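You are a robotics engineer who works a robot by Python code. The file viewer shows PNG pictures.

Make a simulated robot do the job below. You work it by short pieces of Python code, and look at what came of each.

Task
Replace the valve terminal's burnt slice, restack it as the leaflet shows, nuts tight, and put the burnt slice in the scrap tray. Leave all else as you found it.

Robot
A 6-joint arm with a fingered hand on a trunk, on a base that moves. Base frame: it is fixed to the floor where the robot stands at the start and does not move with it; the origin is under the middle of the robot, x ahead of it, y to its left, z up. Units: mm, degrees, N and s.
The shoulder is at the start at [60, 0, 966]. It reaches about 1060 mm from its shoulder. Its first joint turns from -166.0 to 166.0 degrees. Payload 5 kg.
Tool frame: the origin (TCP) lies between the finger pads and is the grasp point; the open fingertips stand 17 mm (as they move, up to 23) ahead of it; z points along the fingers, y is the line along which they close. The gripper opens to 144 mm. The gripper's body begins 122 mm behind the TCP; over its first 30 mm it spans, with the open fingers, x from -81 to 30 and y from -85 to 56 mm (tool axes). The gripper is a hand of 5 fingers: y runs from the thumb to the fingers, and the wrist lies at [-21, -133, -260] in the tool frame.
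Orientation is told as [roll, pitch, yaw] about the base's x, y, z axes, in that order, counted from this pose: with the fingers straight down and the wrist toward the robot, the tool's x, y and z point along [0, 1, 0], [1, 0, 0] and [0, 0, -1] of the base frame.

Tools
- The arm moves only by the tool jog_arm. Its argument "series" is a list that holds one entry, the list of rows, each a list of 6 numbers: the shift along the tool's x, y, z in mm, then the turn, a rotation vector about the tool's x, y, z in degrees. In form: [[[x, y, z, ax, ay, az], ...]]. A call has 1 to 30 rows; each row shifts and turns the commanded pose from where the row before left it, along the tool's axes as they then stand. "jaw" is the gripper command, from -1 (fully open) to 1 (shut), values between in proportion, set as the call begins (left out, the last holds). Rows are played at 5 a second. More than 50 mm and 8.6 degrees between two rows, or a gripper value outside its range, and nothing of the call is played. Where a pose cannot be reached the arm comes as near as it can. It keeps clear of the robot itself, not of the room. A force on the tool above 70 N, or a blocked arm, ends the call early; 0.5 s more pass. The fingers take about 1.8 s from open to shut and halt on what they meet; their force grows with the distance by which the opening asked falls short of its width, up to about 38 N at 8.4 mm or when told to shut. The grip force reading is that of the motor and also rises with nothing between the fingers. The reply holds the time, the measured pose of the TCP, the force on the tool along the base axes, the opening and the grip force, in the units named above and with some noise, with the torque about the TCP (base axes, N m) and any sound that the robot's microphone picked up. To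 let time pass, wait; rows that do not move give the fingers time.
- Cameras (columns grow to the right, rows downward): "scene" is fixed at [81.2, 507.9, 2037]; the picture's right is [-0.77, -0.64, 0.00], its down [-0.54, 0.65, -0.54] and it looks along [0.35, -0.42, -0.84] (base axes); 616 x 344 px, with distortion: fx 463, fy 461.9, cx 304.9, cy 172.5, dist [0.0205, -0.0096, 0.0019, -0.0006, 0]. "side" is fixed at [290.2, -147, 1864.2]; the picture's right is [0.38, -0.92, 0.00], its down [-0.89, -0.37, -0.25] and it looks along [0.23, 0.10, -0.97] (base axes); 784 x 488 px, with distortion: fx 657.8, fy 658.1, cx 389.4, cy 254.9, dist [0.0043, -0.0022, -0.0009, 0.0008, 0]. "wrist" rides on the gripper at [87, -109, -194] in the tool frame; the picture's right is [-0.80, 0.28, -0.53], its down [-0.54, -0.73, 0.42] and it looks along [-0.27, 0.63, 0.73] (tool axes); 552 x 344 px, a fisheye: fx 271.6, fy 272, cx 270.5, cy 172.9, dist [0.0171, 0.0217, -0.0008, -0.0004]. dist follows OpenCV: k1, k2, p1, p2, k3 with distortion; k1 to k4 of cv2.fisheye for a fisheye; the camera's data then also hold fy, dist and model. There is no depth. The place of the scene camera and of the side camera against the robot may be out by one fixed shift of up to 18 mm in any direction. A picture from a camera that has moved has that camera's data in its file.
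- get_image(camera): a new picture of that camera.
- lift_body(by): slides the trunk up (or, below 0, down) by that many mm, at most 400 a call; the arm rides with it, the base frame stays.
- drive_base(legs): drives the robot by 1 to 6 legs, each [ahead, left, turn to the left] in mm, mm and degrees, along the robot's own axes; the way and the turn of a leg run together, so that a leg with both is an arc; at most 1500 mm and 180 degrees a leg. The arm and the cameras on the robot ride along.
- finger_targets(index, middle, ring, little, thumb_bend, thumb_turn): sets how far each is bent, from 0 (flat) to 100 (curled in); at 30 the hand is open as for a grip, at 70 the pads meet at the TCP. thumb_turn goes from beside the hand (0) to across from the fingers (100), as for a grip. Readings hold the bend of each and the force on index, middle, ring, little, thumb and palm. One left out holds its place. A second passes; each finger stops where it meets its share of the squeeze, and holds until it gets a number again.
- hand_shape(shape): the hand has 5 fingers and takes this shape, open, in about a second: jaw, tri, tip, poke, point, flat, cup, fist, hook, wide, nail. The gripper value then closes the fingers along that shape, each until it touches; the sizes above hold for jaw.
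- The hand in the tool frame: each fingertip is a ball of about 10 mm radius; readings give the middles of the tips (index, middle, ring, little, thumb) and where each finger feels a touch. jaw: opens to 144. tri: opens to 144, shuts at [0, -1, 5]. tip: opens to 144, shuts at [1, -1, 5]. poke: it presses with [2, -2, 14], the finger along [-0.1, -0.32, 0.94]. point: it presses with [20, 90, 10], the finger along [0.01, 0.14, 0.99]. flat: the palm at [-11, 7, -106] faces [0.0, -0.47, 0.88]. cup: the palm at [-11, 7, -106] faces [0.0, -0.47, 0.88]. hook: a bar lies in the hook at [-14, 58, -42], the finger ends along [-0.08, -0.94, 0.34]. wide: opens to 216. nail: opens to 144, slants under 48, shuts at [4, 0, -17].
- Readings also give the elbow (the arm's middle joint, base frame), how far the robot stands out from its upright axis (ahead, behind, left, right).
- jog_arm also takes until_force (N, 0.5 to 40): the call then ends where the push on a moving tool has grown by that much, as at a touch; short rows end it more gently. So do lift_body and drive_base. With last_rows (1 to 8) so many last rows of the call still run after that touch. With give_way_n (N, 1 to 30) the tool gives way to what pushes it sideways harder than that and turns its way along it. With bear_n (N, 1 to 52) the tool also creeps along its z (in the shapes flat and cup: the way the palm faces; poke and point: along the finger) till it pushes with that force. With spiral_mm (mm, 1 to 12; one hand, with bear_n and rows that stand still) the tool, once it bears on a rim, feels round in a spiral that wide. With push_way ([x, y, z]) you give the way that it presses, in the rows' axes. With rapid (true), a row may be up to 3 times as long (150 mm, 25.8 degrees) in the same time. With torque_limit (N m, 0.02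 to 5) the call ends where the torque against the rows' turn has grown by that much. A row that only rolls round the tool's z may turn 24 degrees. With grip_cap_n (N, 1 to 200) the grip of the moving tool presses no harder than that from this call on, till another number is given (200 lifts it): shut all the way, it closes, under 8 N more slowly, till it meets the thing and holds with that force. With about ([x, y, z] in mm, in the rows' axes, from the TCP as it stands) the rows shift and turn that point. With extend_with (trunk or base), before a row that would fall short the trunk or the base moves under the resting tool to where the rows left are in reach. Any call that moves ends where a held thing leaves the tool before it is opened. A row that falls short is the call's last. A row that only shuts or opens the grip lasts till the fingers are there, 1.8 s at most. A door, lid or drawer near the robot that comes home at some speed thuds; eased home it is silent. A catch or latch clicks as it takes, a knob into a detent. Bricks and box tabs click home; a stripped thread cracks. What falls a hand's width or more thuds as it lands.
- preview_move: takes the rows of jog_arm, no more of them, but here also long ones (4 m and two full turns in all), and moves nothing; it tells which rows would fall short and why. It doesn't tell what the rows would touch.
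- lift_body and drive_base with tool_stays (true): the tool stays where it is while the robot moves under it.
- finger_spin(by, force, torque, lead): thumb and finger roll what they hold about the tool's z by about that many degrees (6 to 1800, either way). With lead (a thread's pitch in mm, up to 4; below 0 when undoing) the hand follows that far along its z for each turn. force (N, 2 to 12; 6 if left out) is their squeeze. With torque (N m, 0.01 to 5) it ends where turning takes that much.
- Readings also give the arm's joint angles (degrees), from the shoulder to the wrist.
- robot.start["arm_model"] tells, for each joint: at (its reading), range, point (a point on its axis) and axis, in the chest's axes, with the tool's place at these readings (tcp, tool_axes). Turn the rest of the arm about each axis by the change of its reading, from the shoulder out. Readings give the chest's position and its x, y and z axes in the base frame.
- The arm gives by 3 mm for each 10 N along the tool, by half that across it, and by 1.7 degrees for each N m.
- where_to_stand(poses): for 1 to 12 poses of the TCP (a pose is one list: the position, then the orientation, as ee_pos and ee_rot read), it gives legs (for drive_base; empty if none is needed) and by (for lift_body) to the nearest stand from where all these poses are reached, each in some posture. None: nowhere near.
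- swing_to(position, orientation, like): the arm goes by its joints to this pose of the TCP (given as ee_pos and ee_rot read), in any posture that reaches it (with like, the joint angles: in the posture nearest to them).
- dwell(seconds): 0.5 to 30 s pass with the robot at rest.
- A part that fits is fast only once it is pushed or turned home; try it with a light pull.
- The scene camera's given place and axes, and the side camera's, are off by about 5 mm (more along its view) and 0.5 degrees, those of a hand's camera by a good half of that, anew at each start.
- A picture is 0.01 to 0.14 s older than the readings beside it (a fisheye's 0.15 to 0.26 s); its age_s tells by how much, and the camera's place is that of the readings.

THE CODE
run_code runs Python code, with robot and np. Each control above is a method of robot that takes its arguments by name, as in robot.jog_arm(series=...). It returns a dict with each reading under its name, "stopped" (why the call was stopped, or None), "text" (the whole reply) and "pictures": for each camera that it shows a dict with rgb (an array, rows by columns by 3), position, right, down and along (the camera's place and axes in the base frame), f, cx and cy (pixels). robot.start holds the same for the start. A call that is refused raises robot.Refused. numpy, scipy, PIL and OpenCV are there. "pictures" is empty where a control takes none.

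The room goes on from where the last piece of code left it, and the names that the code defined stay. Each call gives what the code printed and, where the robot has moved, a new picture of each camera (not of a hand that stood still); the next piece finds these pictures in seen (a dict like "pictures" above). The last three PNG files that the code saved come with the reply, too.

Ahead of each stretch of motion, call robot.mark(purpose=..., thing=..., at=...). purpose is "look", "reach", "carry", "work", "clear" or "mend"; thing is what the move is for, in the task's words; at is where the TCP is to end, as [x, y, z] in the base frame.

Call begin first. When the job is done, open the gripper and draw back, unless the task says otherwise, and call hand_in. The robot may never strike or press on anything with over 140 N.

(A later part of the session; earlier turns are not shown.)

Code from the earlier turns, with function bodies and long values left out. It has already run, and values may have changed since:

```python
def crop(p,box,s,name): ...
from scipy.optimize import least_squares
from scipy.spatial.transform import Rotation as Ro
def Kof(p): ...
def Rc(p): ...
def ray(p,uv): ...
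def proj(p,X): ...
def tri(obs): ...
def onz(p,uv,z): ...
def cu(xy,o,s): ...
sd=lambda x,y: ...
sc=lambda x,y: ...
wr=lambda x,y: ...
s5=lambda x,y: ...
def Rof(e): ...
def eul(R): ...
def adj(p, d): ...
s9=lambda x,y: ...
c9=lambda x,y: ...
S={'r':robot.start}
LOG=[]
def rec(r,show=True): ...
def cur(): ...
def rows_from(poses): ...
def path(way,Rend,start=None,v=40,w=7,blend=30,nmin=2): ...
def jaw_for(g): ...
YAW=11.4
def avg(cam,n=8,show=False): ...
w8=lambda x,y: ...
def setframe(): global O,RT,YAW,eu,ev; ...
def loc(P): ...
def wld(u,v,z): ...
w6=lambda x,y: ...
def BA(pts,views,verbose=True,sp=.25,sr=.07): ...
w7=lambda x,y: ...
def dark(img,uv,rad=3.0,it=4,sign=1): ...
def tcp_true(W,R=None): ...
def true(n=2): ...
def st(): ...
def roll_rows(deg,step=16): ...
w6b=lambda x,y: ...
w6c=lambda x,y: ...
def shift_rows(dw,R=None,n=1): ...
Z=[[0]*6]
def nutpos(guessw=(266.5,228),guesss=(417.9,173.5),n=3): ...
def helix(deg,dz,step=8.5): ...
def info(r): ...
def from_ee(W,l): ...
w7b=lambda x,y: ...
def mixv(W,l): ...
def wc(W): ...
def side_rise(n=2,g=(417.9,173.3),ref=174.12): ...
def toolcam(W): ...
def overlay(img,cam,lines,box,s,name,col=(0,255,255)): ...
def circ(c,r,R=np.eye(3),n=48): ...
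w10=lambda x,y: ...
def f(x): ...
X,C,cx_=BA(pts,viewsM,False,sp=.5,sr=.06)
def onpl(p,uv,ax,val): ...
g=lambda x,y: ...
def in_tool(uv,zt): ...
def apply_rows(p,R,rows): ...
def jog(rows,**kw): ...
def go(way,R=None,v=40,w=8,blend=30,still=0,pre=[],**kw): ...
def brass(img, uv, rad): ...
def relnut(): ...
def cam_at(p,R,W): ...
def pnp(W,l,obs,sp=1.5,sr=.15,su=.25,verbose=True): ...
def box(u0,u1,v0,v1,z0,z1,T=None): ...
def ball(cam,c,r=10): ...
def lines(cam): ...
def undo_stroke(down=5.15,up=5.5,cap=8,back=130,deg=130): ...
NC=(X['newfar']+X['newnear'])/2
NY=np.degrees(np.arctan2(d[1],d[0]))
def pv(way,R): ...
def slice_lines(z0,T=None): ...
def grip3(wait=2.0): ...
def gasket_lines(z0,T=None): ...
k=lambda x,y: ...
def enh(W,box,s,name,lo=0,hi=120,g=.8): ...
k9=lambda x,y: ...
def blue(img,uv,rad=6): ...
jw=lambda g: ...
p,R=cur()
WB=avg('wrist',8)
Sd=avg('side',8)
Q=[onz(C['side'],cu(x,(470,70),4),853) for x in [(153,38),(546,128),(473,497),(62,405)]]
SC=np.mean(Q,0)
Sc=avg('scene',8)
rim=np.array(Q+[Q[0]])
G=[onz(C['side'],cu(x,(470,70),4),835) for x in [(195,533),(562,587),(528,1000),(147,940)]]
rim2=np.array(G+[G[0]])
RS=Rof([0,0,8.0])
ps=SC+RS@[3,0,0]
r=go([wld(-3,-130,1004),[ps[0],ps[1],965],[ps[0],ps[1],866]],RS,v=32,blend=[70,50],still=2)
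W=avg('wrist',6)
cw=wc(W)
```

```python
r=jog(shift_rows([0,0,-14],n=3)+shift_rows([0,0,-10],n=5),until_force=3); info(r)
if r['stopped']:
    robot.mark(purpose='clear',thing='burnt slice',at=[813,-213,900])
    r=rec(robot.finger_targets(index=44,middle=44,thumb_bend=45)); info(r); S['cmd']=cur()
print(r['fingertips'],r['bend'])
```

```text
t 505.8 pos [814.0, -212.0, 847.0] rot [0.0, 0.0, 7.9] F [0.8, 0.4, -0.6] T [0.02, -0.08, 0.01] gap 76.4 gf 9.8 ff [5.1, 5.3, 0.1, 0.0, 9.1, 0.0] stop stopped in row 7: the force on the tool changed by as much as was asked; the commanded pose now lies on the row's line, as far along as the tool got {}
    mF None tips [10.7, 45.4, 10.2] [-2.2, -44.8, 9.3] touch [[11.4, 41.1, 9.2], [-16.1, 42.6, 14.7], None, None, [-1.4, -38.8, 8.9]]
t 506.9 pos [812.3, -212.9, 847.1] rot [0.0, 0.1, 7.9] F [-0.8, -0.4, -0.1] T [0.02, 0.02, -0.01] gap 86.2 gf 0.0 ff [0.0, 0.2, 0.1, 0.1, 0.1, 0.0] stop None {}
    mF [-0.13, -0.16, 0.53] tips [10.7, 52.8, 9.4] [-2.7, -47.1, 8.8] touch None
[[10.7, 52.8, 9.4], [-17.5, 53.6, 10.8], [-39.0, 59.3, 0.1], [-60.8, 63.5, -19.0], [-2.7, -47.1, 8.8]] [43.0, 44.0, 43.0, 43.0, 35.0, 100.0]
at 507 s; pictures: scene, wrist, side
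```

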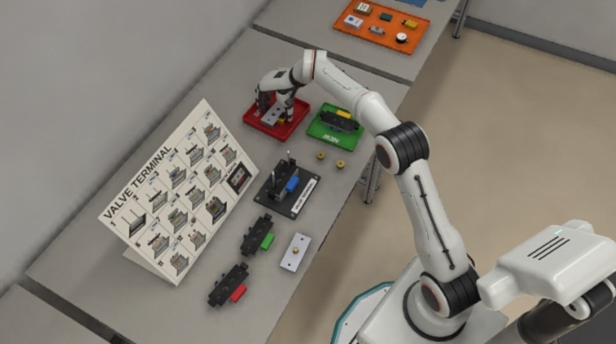

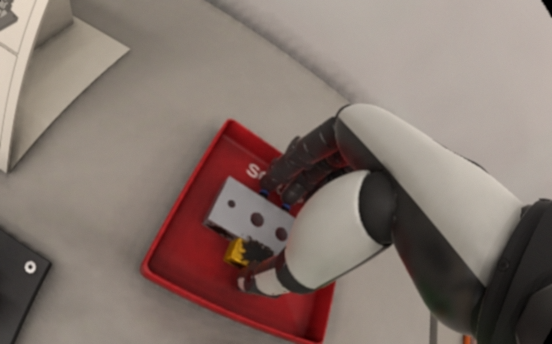

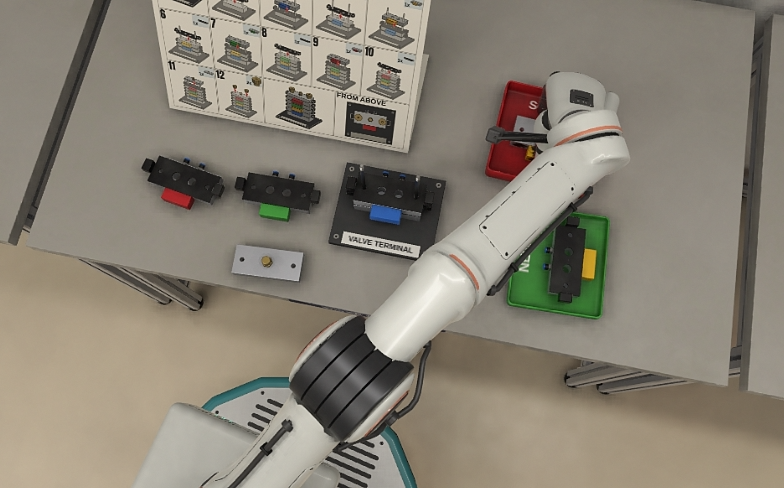

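```python
RN=Rof([0,0,NY+90])
def nw(u,v,z): # new slice frame
    q=NC+RN@[v,u,0]; return np.array([q[0],q[1],z])
print(nw(-4,3,844.6))
poses=[[*nw(-4,3,843),0,0,NY+90],[*nw(-4,3,900),0,0,NY+90],[*wld(-4,3,1000),0,0,YAW],[*wld(-4,3,894),0,0,YAW],[*wld(-27,186,842),0,0,YAW],[*wld(-42,350,842),0,0,YAW-8],[*wld(-144,178,836),0,0,YAW]]
poses=[[float(a) for a in q] for q in poses]
print(robot.where_to_stand(poses=poses)['text'][:600])
pv([[812,-213,930],nw(-4,3,930),nw(-4,3,843)],RN)
am=robot.start['arm_model']; print(am)
print(S['r']['joint angles'],S['r']['chest position'])
```

```text
[ 627.18 -322.66  844.6 ]
legs: [[75.0, -225.0, 0.0]]
by: 0.0
would fall short: row 6, 7 (row 6: joint 6 at its end (1 is at the shoulder); short by 52.0 mm and 14.0 degrees; the last pose is in reach with the trunk moved by 50.0 mm; with extend_with the robot looks for a place from which the rows are in reach)
fingertips at the last pose, as now bent (base frame): [[605.0, -273.0, 832.0], [633.0, -265.0, 831.0], [652.0, -254.0, 842.0], [671.0, -247.0, 861.0], [641.0, -367.0, 834.0]]
--
{'at': [68.14, -1.39, 0.0, 93.58, 8.83, 89.67, -99.97], 'range': [[-164.0, 164.0], [-84.0, 118.0], [0.0, 0.0], [2.0, 147.0], [-164.0, 164.0], [-164.0, 164.0], [-172.0, 172.0]], 'point': [[59.9, 0.4, -171.4], [59.9, 0.5, 0.3], [58.9, 3.0, 106.3], [71.2, -27.6, 354.8], [120.6, -150.8, 389.0], [224.4, -409.5, 378.5], [266.5, -409.5, 322.6]], 'axis': [[0.0001, -0.0006, -1.0], [0.9281, 0.3723, -0.0001], [0.0, 0.0, 0.0], [0.9281, 0.3723, -0.0001], [0.3721, -0.9274, -0.0377], [0.9821, -0.1499, 0.114], [0.6019, -0.0006, -0.7986]], 'slides': [False, False, False, False, False, False, False], 'tcp': [357.7, -388.4, 118.3], 'tool_axes': [[0.0, 1.0, -0.0007], [1.0, 0.0, 0.0001], [0.0001, -0.0007, -1.0]]}
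[22.0, 42.9, 0.0, 65.2, 13.8, 48.9, -57.8] [1.6, -0.3, 965.5]
at 507 s; pictures: scene, wrist, side
```

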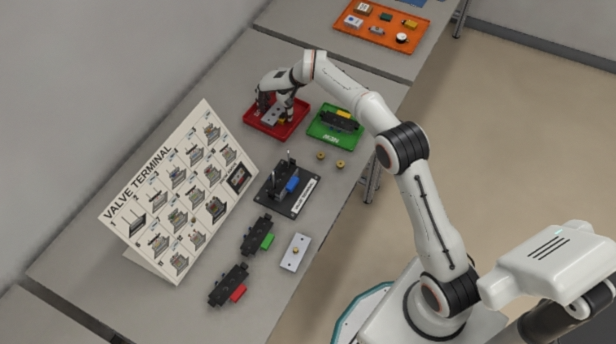

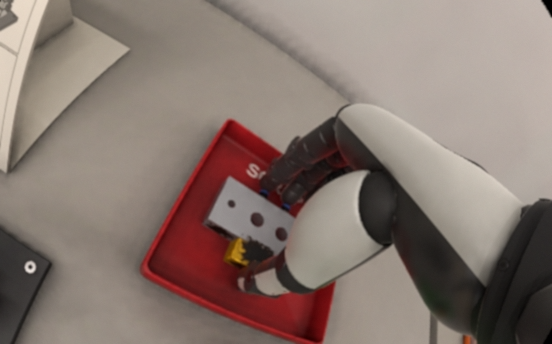

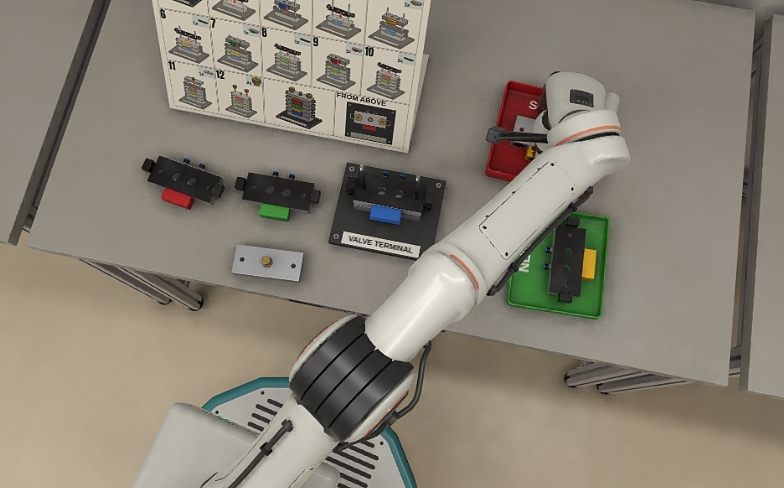

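```python
def fk_(q):
    p=np.array(am['tcp'],float); R=np.array(am['tool_axes'],float).T
    for i in range(6,-1,-1):
        a=np.array(am['axis'][i],float)
        if not a.any(): continue
        M=Ro.from_rotvec(a/np.linalg.norm(a)*np.radians(q[i]-am['at'][i])).as_matrix(); c=np.array(am['point'][i])
        p=c+M@(p-c); R=M@R
    return p,R
def ik_(p,R,q0,ch):
    idx=[0,1,3,4,5,6]
    def f(x):
        q=np.zeros(7); q[idx]=x; a,B=fk_(q); return np.r_[a+ch-p,np.degrees(Ro.from_matrix(B.T@R).as_rotvec())*5]
    s=least_squares(f,np.array(q0,float)[idx]); q=np.zeros(7); q[idx]=s.x; return q,np.abs(s.fun).max()
q0=S['r']['joint angles']; ch=np.array(S['r']['chest position'])
print(fk_(q0)[0]+ch,cur()[0])
def sweep(pts,dz,q=q0):
    for (pa,ya),(pb,yb) in zip(pts[:-1],pts[1:]):
        for t in np.linspace(0,1,6)[1:]:
            q,e=ik_(np.array(pa)*(1-t)+np.array(pb)*t,Rof([0,0,ya*(1-t)+yb*t]),q,ch+[0,0,dz])
            if t in(1,) or abs(t-.6)<.01: print(dz,np.round(q),round(e,1))
for dz in (80,130,180):
    sweep([(cur()[0]+[0,0,dz],8),(nw(-4,3,885),NY+90),(nw(-4,3,843),NY+90),(nw(-4,3,880),NY+90),(wld(-4,-120,1000),YAW+20),(wld(-4,3,1000),YAW),(wld(-4,3,894),YAW)],dz); print()
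```

```text
[ 812.82 -211.88  847.84] [ 812.3 -212.9  847.1]
80 [  34.   57.    0.   44.    3.  105. -137.] 0.0
80 [  36.   76.    0.   12.  -52.  168. -210.] 0.5
80 [  36.   82.    0.    5.  -63.  180. -221.] 0.2
80 [  36.   84.    0.    3.  -63.  180. -221.] 0.4
80 [  36.   81.    0.    6.  -63.  180. -221.] 0.1
80 [  36.   77.    0.   12.  -77.  194. -236.] 0.2
80 [  33.   33.    0.   78. -115.  270. -259.] 0.0
80 [  25.   14.    0.   98. -124.  298. -240.] 0.0
80 [  16.    5.    0.  110. -134.  315. -225.] 0.0
80 [   8.   -0.    0.  115. -148.  324. -206.] 0.0
80 [   8.    4.    0.  120. -142.  333. -218.] 0.0
80 [   8.    8.    0.  122. -134.  339. -229.] 0.0

130 [  34.   59.    0.   46.    5.  101. -138.] 0.0
130 [  36.   74.    0.   23.  -32.  144. -193.] 0.0
130 [  36.   75.    0.   25.  -29.  139. -191.] 0.0
130 [  36.   76.    0.   25.  -27.  137. -190.] 0.0
130 [  36.   75.    0.   24.  -30.  140. -191.] 0.0
130 [  36.   74.    0.   23.  -32.  143. -193.] 0.0
130 [  33.   35.    0.   81.   15.   84. -133.] 0.0
130 [ 25.  17.   0. 102.  28.  56. -97.] 0.0
130 [ 16.   8.   0. 114.  29.  39. -74.] 0.0
130 [  8.   3.   0. 119.  21.  29. -50.] 0.0
130 [  8.   9.   0. 123.  37.  20. -62.] 0.0
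130 [  8.  13.   0. 124.  55.  16. -78.] 0.0

180 [  34.   60.    0.   47.    7.   98. -138.] 0.0
180 [  36.   77.    0.   25.  -27.  136. -189.] 0.0
180 [  36.   79.    0.   25.  -25.  133. -188.] 0.0
180 [  36.   81.    0.   24.  -24.  132. -188.] 0.0
180 [  36.   78.    0.   25.  -25.  133. -188.] 0.0
180 [  36.   77.    0.   25.  -26.  135. -189.] 0.0
180 [  33.   39.    0.   83.   19.   79. -135.] 0.0
180 [  25.   21.    0.  104.   34.   50. -102.] 0.0
180 [ 16.  12.   0. 116.  39.  33. -82.] 0.0
180 [  8.   7.   0. 122.  33.  22. -58.] 0.0
180 [  8.  14.   0. 124.  59.  15. -82.] 0.0
180 [   8.   20.    0.  125.   86.   14. -109.] 0.0
at 507 s; pictures: none, as the robot has not moved
```

```python
def follow(pts,dch,q=q0,n=8):
    out=[]
    for (pa,ya),(pb,yb) in zip(pts[:-1],pts[1:]):
        for t in np.linspace(0,1,n+1)[1:]:
            q,e=ik_(np.array(pa)*(1-t)+np.array(pb)*t,Rof([0,0,ya*(1-t)+yb*t]),q,ch+dch)
        out.append((np.round(q[[0,1,3,4,5,6]]).astype(int).tolist(),round(e,1)))
    return out
for d in [(30,-150,60),(40,-200,0),(40,-200,80),(75,-225,0),(75,-225,80),(90,-280,0),(90,-280,80),(60,-300,60)]:
    d=np.array(d,float)
    o=follow([(cur()[0]+d,8),(nw(-4,3,885),NY+90),(nw(-4,3,843),NY+90),(wld(-4,3,1000),YAW),(wld(-4,3,894),YAW),(wld(-27,186,842),YAW),(wld(-42,350,842),YAW-8),(wld(-144,178,836),YAW),(wld(0,42,973),-53),(wld(0,42,973),77),(wld(0,-42,973),77),(wld(0,-42,973),-53)],d)
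    print(d); 
    for x in o: print('   ',x)
print([ (l['time'],l['joint angles']) for l in LOG if abs(l['ee_rot'][2]-77)<3][:2],[ (l['time'],l['joint angles']) for l in LOG if abs(l['ee_rot'][2]+53)<3][:2])
```

```text
[  30. -150.   60.]
    ([27, 42, 71, -10, 114, -173], np.float64(0.0))
    ([27, 44, 73, -8, 109, -172], np.float64(0.0))
    ([-13, -5, 118, -11, 35, -7], np.float64(0.0))
    ([-13, 3, 126, -7, 17, 0], np.float64(0.0))
    ([-38, 11, 124, -62, 22, 71], np.float64(0.0))
    ([-57, 24, 105, -63, 45, 80], np.float64(0.0))
    ([-47, -3, 142, -73, 26, 88], np.float64(0.0))
    ([-33, 11, 103, -63, 81, 79], np.float64(0.0))
    ([-5, 13, 101, 21, 72, -111], np.float64(0.0))
    ([5, 15, 98, 18, 79, -120], np.float64(0.0))
    ([-23, 7, 108, -62, 73, 75], np.float64(0.0))
[  40. -200.    0.]
    ([23, 33, 75, -10, 117, -169], np.float64(0.0))
    ([23, 35, 78, -7, 110, -168], np.float64(0.0))
    ([-20, -7, 111, -20, 46, 1], np.float64(0.0))
    ([-20, -2, 121, -20, 28, 11], np.float64(0.0))
    ([-44, 9, 117, -51, 33, 57], np.float64(0.0))
    ([-61, 25, 95, -58, 56, 70], np.float64(0.0))
    ([-53, -5, 134, -59, 37, 71], np.float64(0.0))
    ([-38, 12, 93, -66, 94, 72], np.float64(0.0))
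    ([-10, 10, 96, 17, 75, -102], np.float64(0.0))
    ([-1, 11, 95, 15, 82, -112], np.float64(0.0))
    ([-29, 7, 100, -64, 86, 69], np.float64(0.0))
[  40. -200.   80.]
    ([23, 38, 80, -4, 105, -168], np.float64(0.0))
    ([23, 41, 81, -2, 100, -168], np.float64(0.0))
    ([-20, -3, 119, -19, 33, 8], np.float64(0.0))
    ([-20, 5, 126, -27, 15, 26], np.float64(0.0))
    ([-44, 17, 120, -67, 25, 80], np.float64(0.0))
    ([-61, 31, 98, -63, 48, 81], np.float64(0.0))
    ([-53, 5, 137, -78, 29, 97], np.float64(0.0))
    ([-38, 15, 101, -64, 83, 83], np.float64(0.0))
    ([-10, 13, 103, 25, 65, -107], np.float64(0.0))
    ([-1, 14, 102, 22, 72, -116], np.float64(0.0))
    ([-29, 10, 107, -63, 75, 80], np.float64(0.0))
[  75. -225.    0.]
    ([22, 26, 86, -7, 111, -168], np.float64(0.0))
    ([22, 29, 89, -4, 105, -167], np.float64(0.0))
    ([-25, -10, 114, -25, 47, 9], np.float64(0.0))
    ([-25, -5, 125, -27, 30, 21], np.float64(0.0))
    ([-50, 8, 118, -55, 37, 63], np.float64(0.0))
    ([-65, 26, 93, -59, 59, 72], np.float64(0.0))
    ([-60, -5, 134, -61, 42, 76], np.float64(0.0))
    ([-43, 10, 96, -67, 97, 75], np.float64(0.0))
    ([-14, 5, 102, 18, 71, -98], np.float64(0.0))
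    ([-4, 6, 101, 17, 79, -109], np.float64(0.0))
    ([-34, 4, 103, -65, 89, 72], np.float64(0.0))
[  75. -225.   80.]
    ([22, 31, 90, -1, 100, -167], np.float64(0.0))
    ([22, 35, 92, 1, 95, -167], np.float64(0.0))
    ([-25, -7, 122, -26, 34, 17], np.float64(0.0))
    ([-25, 2, 130, -39, 17, 41], np.float64(0.0))
    ([-50, 16, 121, -69, 29, 84], np.float64(0.0))
    ([-65, 32, 97, -63, 52, 83], np.float64(0.0))
    ([-60, 5, 137, -77, 34, 99], np.float64(0.0))
    ([-43, 14, 103, -64, 86, 86], np.float64(0.0))
    ([-14, 9, 109, 26, 61, -103], np.float64(0.0))
    ([-4, 9, 108, 24, 69, -114], np.float64(0.0))
    ([-34, 8, 110, -63, 78, 83], np.float64(0.0))
[  90. -280.    0.]
    ([18, 21, 93, -2, 105, -162], np.float64(0.0))
    ([18, 24, 96, 1, 99, -162], np.float64(0.0))
    ([-33, -8, 112, -32, 50, 19], np.float64(0.0))
    ([-33, -3, 122, -37, 33, 34], np.float64(0.0))
    ([-55, 13, 111, -56, 42, 66], np.float64(0.0))
    ([-69, 33, 83, -59, 65, 69], np.float64(0.0))
    ([-66, 2, 126, -62, 47, 79], np.float64(0.0))
    ([-48, 15, 90, -68, 103, 76], np.float64(0.0))
    ([-21, 5, 101, 19, 66, -90], np.float64(0.0))
    ([-11, 4, 103, 18, 73, -102], np.float64(0.0))
    ([-40, 7, 99, -66, 94, 74], np.float64(0.0))
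[  90. -280.   80.]
    ([18, 27, 98, 3, 94, -162], np.float64(0.0))
    ([18, 30, 99, 6, 89, -163], np.float64(0.0))
    ([-33, -5, 120, -35, 37, 30], np.float64(0.0))
    ([-33, 4, 127, -50, 22, 55], np.float64(0.0))
    ([-55, 20, 114, -67, 34, 83], np.float64(0.0))
    ([-69, 38, 86, -62, 57, 79], np.float64(0.0))
    ([-66, 11, 130, -73, 39, 98], np.float64(0.0))
    ([-48, 18, 97, -65, 92, 87], np.float64(0.0))
    ([-21, 9, 108, 27, 56, -96], np.float64(0.0))
    ([-11, 8, 110, 26, 63, -107], np.float64(0.0))
    ([-40, 11, 106, -64, 84, 85], np.float64(0.0))
[  60. -300.   60.]
    ([15, 28, 92, 3, 97, -159], np.float64(0.0))
    ([15, 32, 93, 6, 92, -160], np.float64(0.0))
    ([-33, 0, 112, -34, 41, 27], np.float64(0.0))
    ([-33, 7, 120, -44, 25, 47], np.float64(0.0))
    ([-54, 23, 107, -61, 36, 74], np.float64(0.0))
    ([-67, 41, 78, -60, 60, 72], np.float64(0.0))
    ([-64, 12, 124, -69, 39, 89], np.float64(0.0))
    ([-47, 22, 88, -66, 96, 81], np.float64(0.0))
    ([-22, 13, 100, 24, 59, -93], np.float64(0.0))
    ([-12, 12, 102, 23, 66, -103], np.float64(0.0))
    ([-40, 15, 97, -64, 87, 81], np.float64(0.0))
[(200.1, [19.1, 23.0, 0.0, 78.3, 5.3, 101.9, -133.4]), (210.2, [19.1, 22.9, 0.0, 78.5, 5.4, 101.5, -133.2])] [(195.2, [-4.3, 3.7, 0.0, 103.5, -55.3, 66.5, 56.1]), (205.1, [-4.4, 3.7, 0.0, 103.5, -55.8, 66.5, 56.4])]
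at 507 s; pictures: none, as the robot has not moved
```

```python
p,R=cur()
r=go([p+R@[0,-1.5,-8],p+R@[0,-1.5,-70]],v=25,blend=4,still=2)
Wa=avg('wrist',8); La=dict(LOG[-1]); cwa=wc(Wa); Sa=avg('side',8)
robot.mark(purpose='reach',thing='new slice',at=list(map(float,nw(-4,3,845))))
r=rec(robot.drive_base(legs=[[52,-255,0]],tool_stays=True)); S['cmd']=cur()
print(r['text'][:1200])
Wb=avg('wrist',8); Lb=dict(LOG[-1]); cwb=wc(Wb)
pl=[circ(X[k],4) if False else np.array([X[k]+[3*np.cos(t),3*np.sin(t),0] for t in np.linspace(0,6.3,20)]) for k in ('FL','FR','BR','BL')]
overlay(Wa,cwa,[rim,rim2]+pl,(0,110,400,344),3,'a.png'); overlay(Wb,cwb,[rim,rim2]+pl,(0,110,400,344),3,'b.png')
```

```text
t 508.6 pos [811.2, -212.1, 918.3] rot [0.0, 0.1, 7.9] F [0.4, -0.4, 0.8] T [0.01, -0.03, 0.01] gap 96.7 gf 0.0 ff [0.0, 0.0, 0.0, 0.1, 0.1, 0.1] stop None {}
t 514.3 pos [810.5, -210.6, 917.1] rot [0.0, 0.1, 7.9] F [0.5, -0.6, -0.1] T [0.0, 0.02, 0.01] gap 92.4 gf 0.1 ff [0.0, 0.0, 0.0, 0.0, 0.1, 0.1] stop None {}
time: 514.3
ee_pos: [810.5, -210.6, 917.1]
ee_rot: [0.0, 0.1, 7.9]
force: [0.5, -0.6, -0.1]
wrist_torque: [0.0, 0.02, 0.01]
finger_gap: 92.4
grasp_force: 0.1
shape: fingers
bend: [42.0, 44.0, 43.0, 43.0, 35.0, 100.0]
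finger forces: [0.0, 0.0, 0.0, 0.0, 0.1, 0.1]
fingertips: [[8.6, 60.5, 6.9], [-15.9, 56.4, 6.6], [-39.0, 59.3, 0.1], [-60.8, 63.5, -19.0], [-2.7, -47.1, 8.8]]
joint angles: [-0.4, 22.1, 0.0, 87.4, -2.1, 39.5, -22.9]
elbow: [281.9, -249.9, 1278.8]
trunk travel left (down, up): [-375.0, 215.0]
robot x, y, heading: [51.6, -255.1, -0.2]
stands out: [861.0, 319.0, 319.0, 319.0]
chest position: [52.7, -252.5, 965.5]
chest axes: [[1.0, 0.0, -0.0014], [0.0, 1.0, -0.0005], [0.0014, 0.0005, 1.0]]
at 514 s; pictures: scene, wrist, side, a.png, b.png
```

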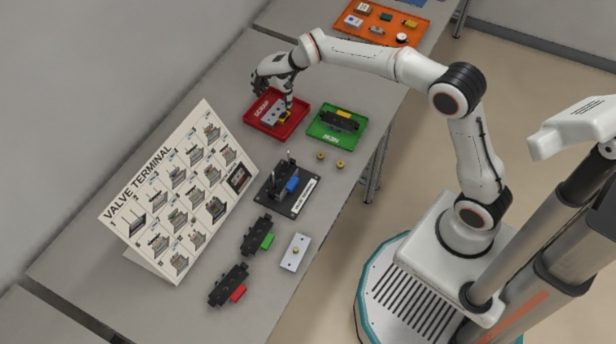

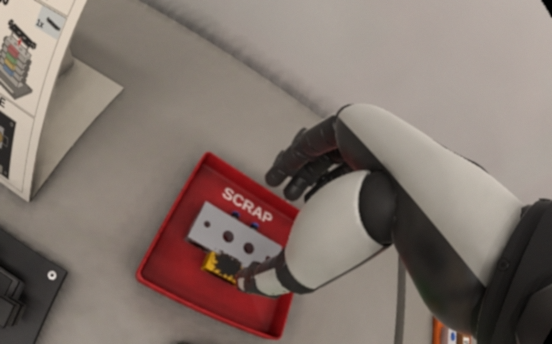

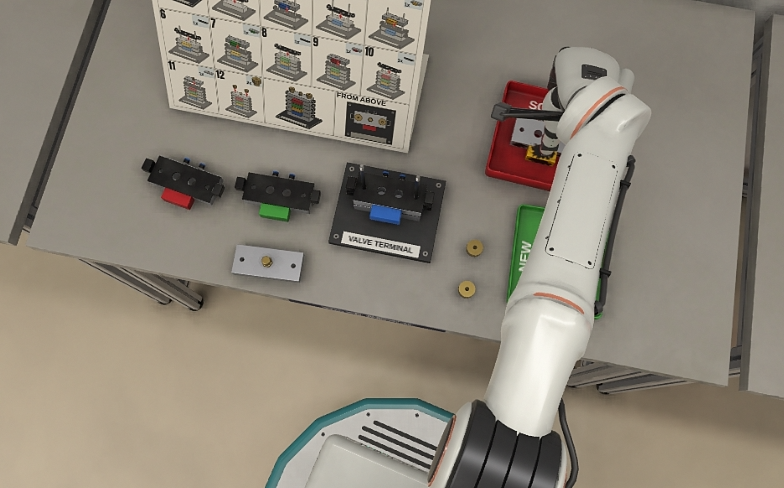

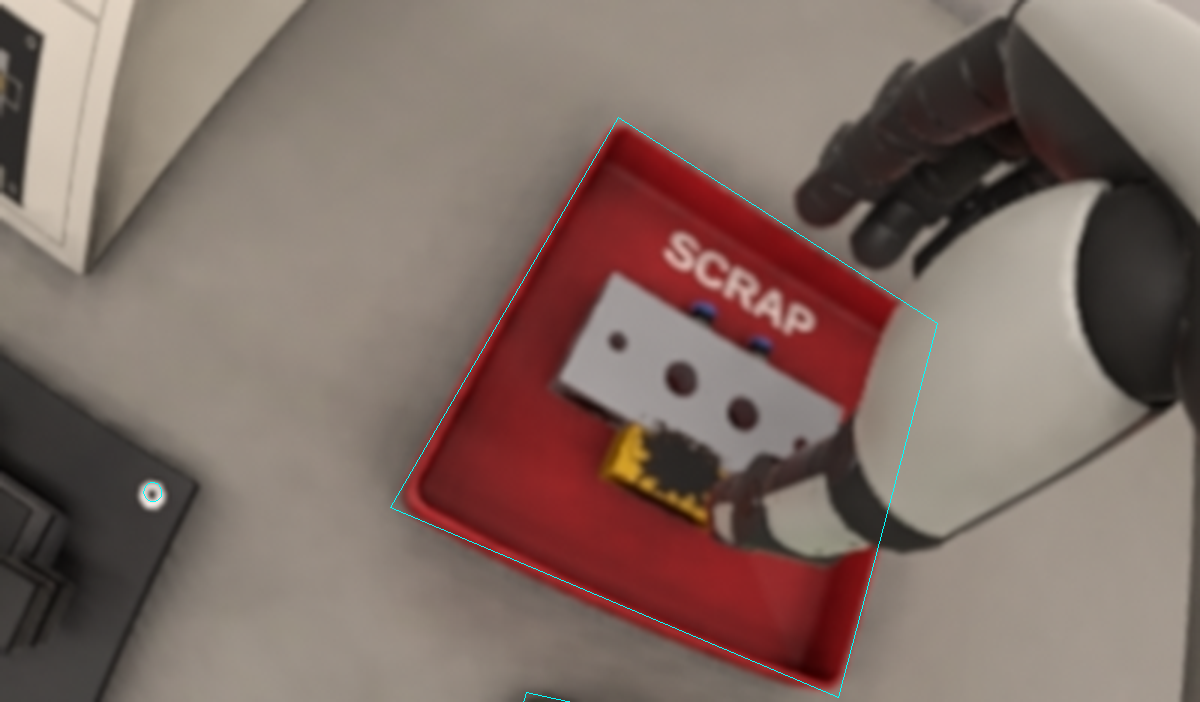

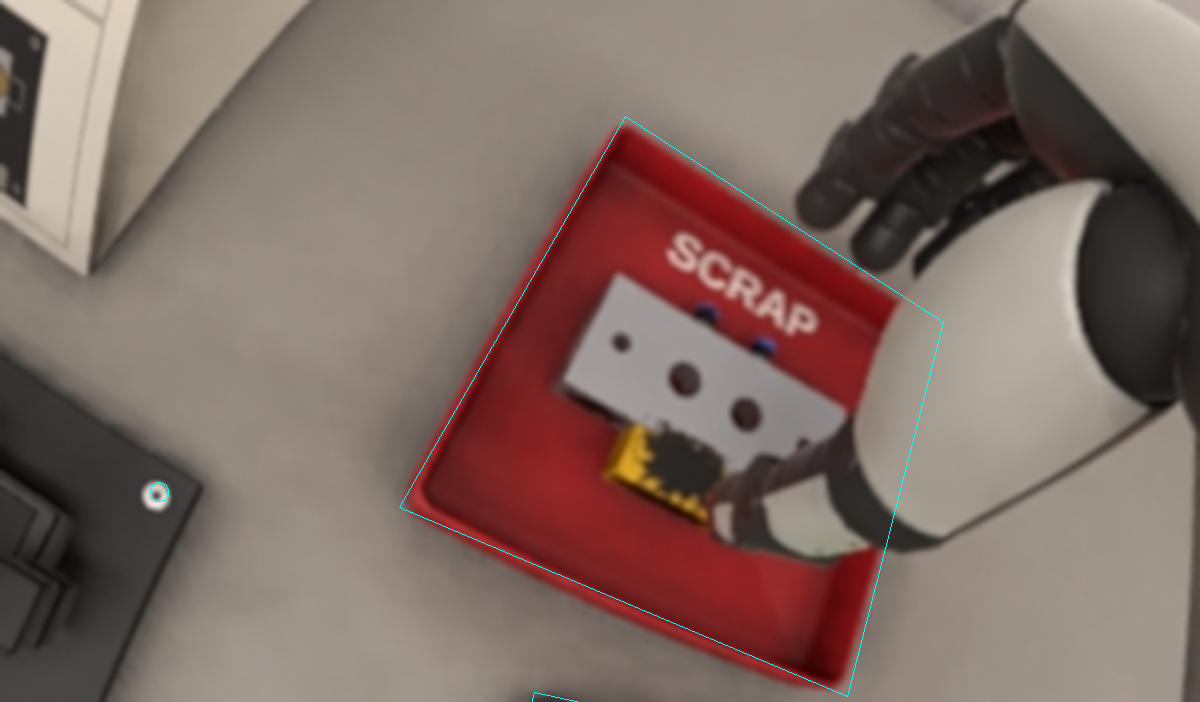

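```python
pv([nw(-6.5,3,915),nw(-6.5,3,843)],RN)
t=robot.preview_move(series=[path([nw(-6.5,3,915),nw(-6.5,3,843)],RN,start=S['cmd'],v=150,w=25,blend=10)])['text']
if 'short' not in t.split('\n')[0] or 'no row' in t or 'all' in t.split('\n')[0]:
    r=go([nw(-6.5,3,912),nw(-6.5,3,874)],RN,v=30,w=8,blend=35,still=3); print(r['joint angles'],r['fingertips'])
    W=avg('wrist',8); cw=wc(W); Sd=avg('side',8)
    overlay(W,cw,slice_lines(824.6,nw)+gasket_lines(843.6,nw)+[rim2],(130,110,400,344),4,'w.png')
    crop(Sd,(500,180,680,340),6,'s.png')
```

```text
every row is in reach
fingertips at the last pose, as now bent (base frame): [[605.0, -269.0, 836.0], [630.0, -266.0, 837.0], [651.0, -258.0, 843.0], [671.0, -250.0, 862.0], [641.0, -371.0, 835.0]]
--
t 518.4 pos [627.9, -325.8, 872.3] rot [0.1, -0.2, 103.5] F [0.0, 0.3, -0.6] T [0.04, 0.03, 0.0] gap 92.4 gf 0.2 ff [0.0, 0.0, 0.0, 0.0, 0.0, 0.0] stop None {}
[19.2, 29.2, 0.0, 83.4, -4.6, 109.2, -164.1] [[8.6, 60.5, 6.9], [-15.9, 56.4, 6.6], [-39.0, 59.3, 0.1], [-60.8, 63.5, -19.0], [-2.7, -47.1, 8.8]]
at 518 s; pictures: scene, wrist, side, w.png, s.png
```

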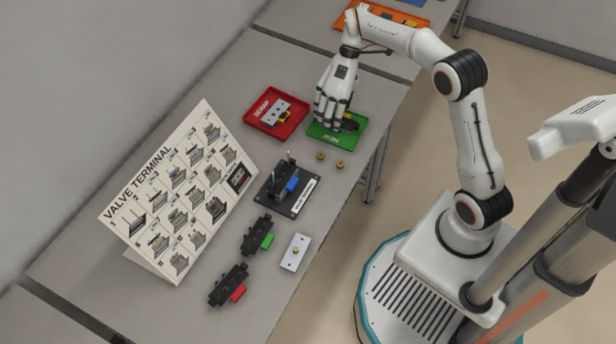

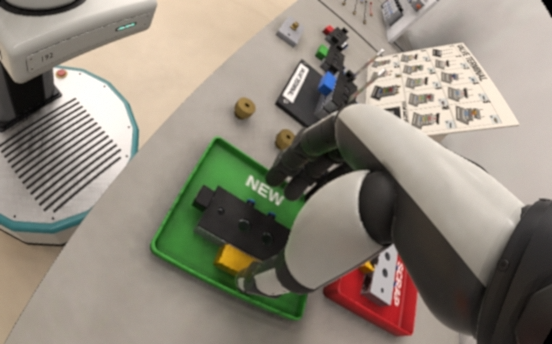

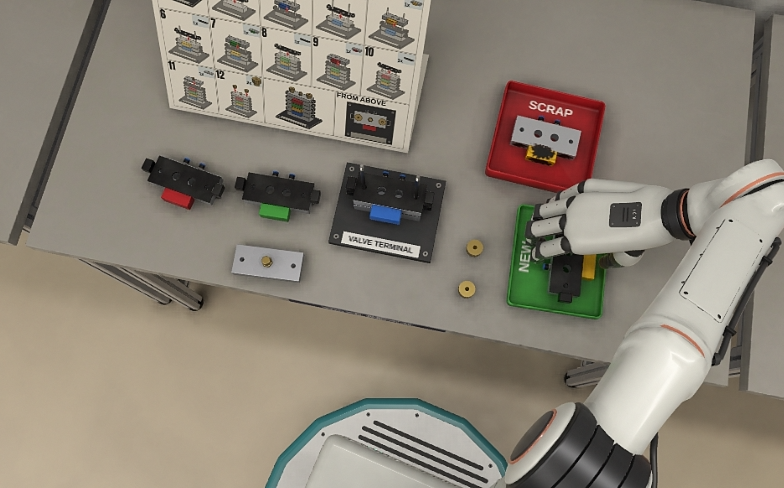

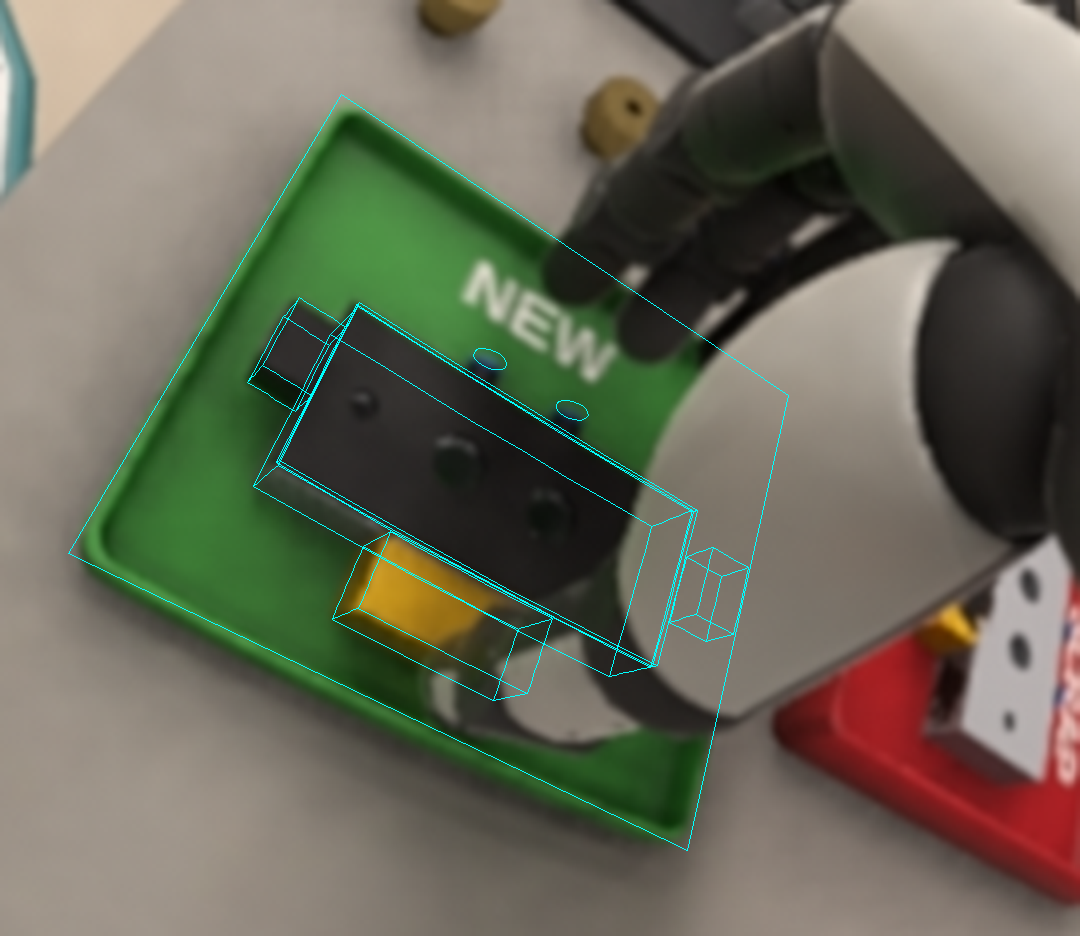

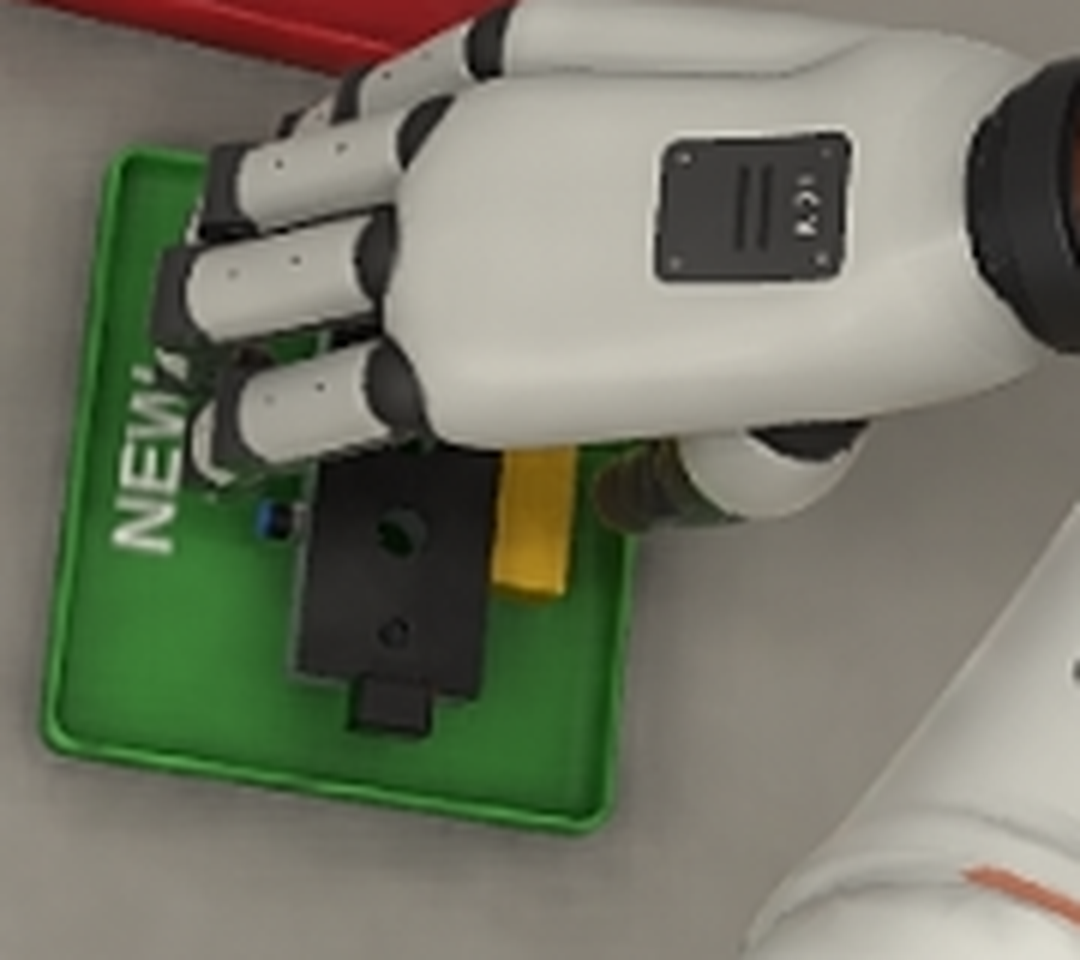

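```python
r=go([nw(-8,3,857),nw(-2.8,3,853.5),nw(-0.8,3,849.5),nw(-0.8,3,846)],RN,v=4,blend=3,still=2,until_force=4); info(r)
ln=lambda P: np.r_[(RN.T@(np.array(P)-NC))[[1,0]],P[2]]
print(ln(cur()[0]))
W=avg('wrist',8); cw=wc(W); Sd=avg('side',8)
overlay(W,cw,slice_lines(824.6,nw)+gasket_lines(843.6,nw)+[rim2],(130,110,400,344),4,'w.png')
crop(Sd,(500,180,680,340),6,'s.png')
```

```text
t 520.5 pos [628.0, -324.9, 855.4] rot [0.1, -0.2, 103.5] F [-1.1, 1.0, 0.1] T [0.04, 0.04, -0.01] gap 93.8 gf 0.1 ff [0.1, 0.0, 0.0, 0.0, 0.1, 0.0] stop stopped in row 8: the force on the tool changed by as much as was asked; the commanded pose now lies on the row's line, as far along as the tool got {}
    mF None tips [8.6, 60.5, 6.9] [-1.4, -49.6, 7.4] touch None
[ -6.37   2.73 855.4 ]
at 521 s; pictures: scene, wrist, side, w.png, s.png
```

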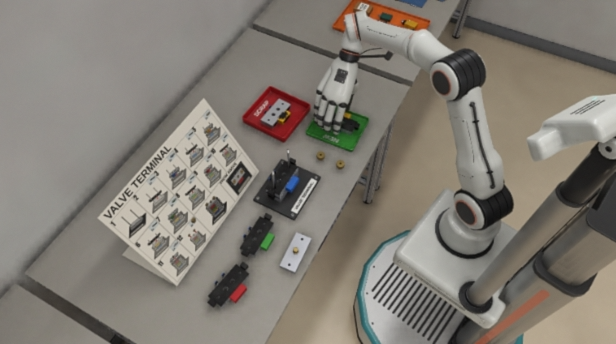

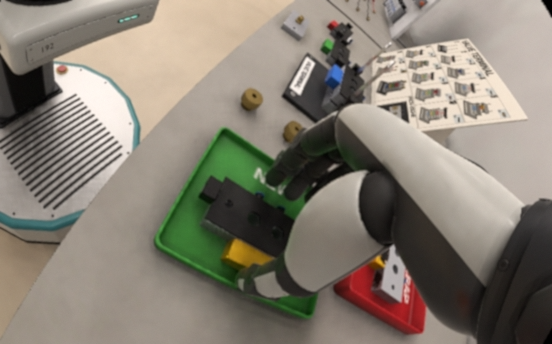

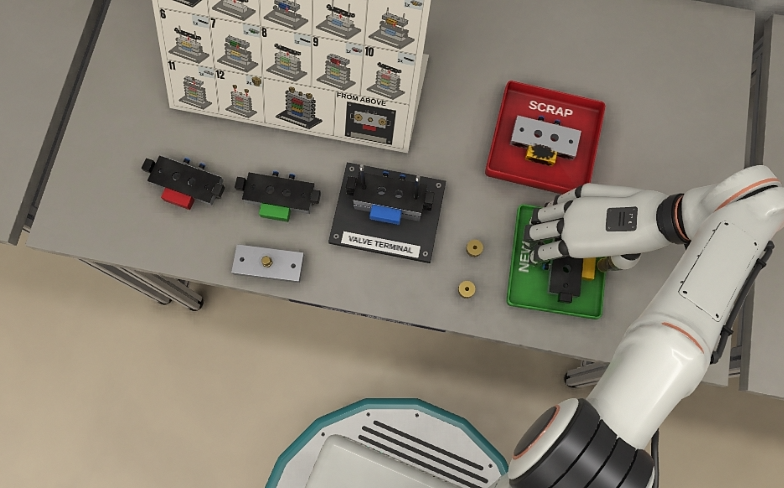

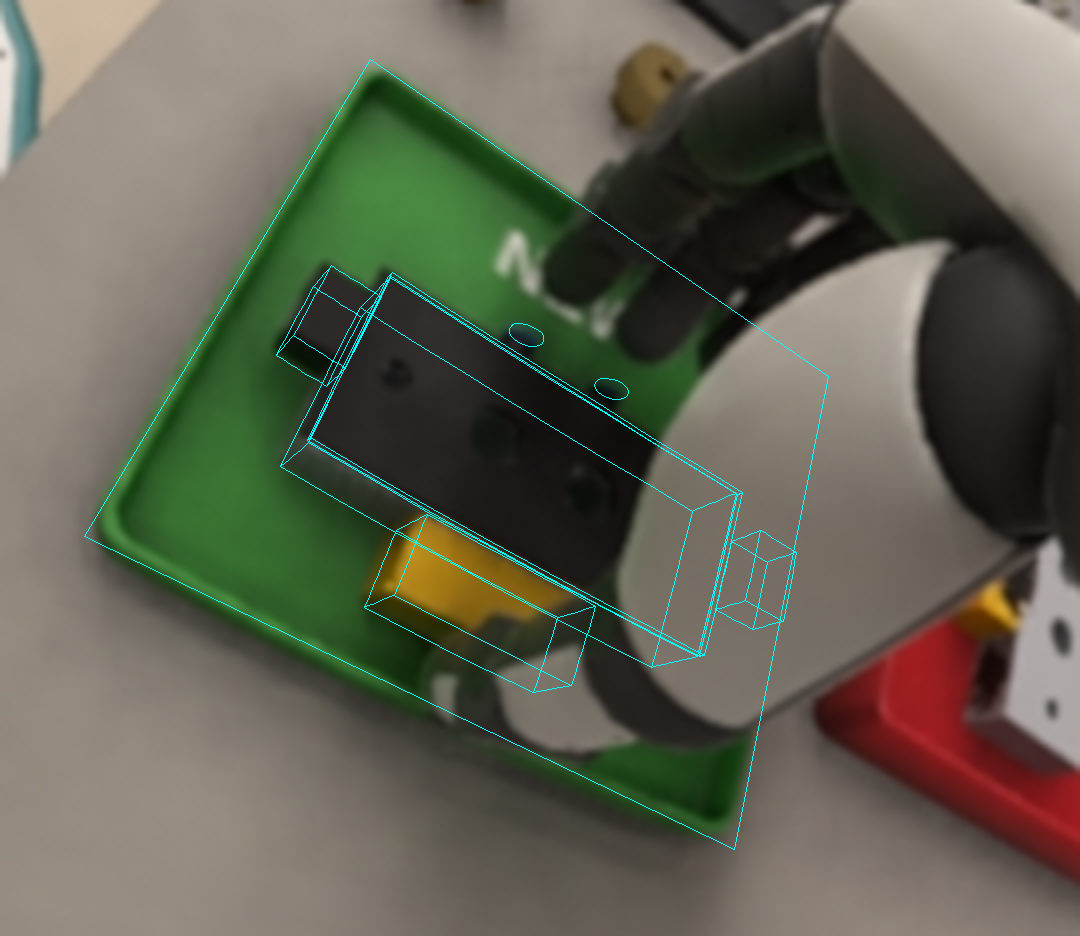

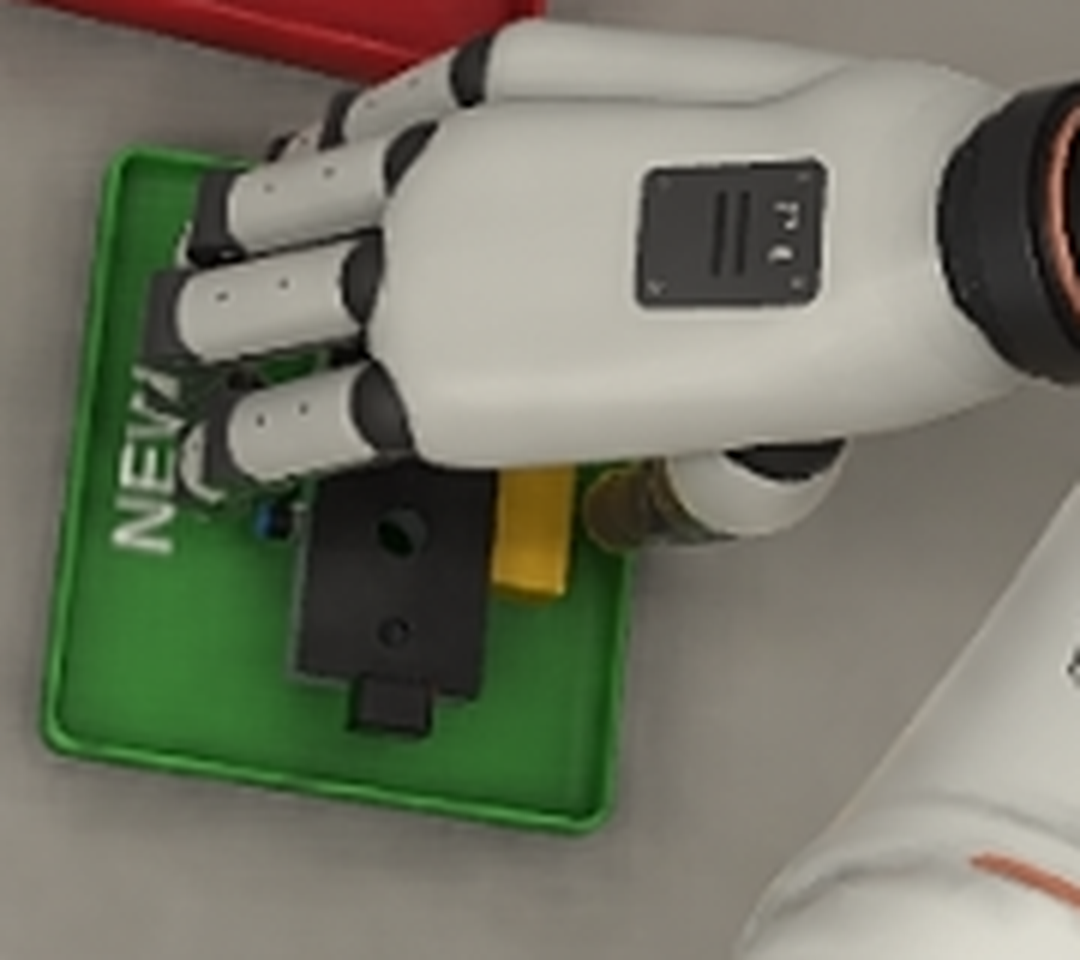

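```python
r=jog(shift_rows([0,0,-3.4],n=2)+Z+[[0,1.5,-0.1,0,0,0]]*6+Z*2,until_force=6); info(r)
print(ln(cur()[0]))
W=avg('wrist',8); cw=wc(W); Sd=avg('side',8)
overlay(W,cw,slice_lines(824.6,nw)+gasket_lines(843.6,nw)+[rim2],(130,110,400,344),4,'w.png')
crop(Sd,(500,180,680,340),6,'s.png')
```

```text
t 522.9 pos [624.4, -318.0, 852.4] rot [0.1, -0.2, 103.5] F [0.2, -0.3, 0.1] T [0.02, 0.0, -0.02] gap 98.2 gf 0.4 ff [0.0, 0.0, 0.0, 0.0, 0.4, 0.0] stop None {}
    mF [0.01, -0.48, 0.33] tips [8.6, 60.5, 6.9] [-2.6, -52.3, 4.2] touch [None, None, None, None, [-2.7, -45.0, 11.0]]
[  1.18   4.61 852.4 ]
at 523 s; pictures: scene, wrist, side, w.png, s.png
```

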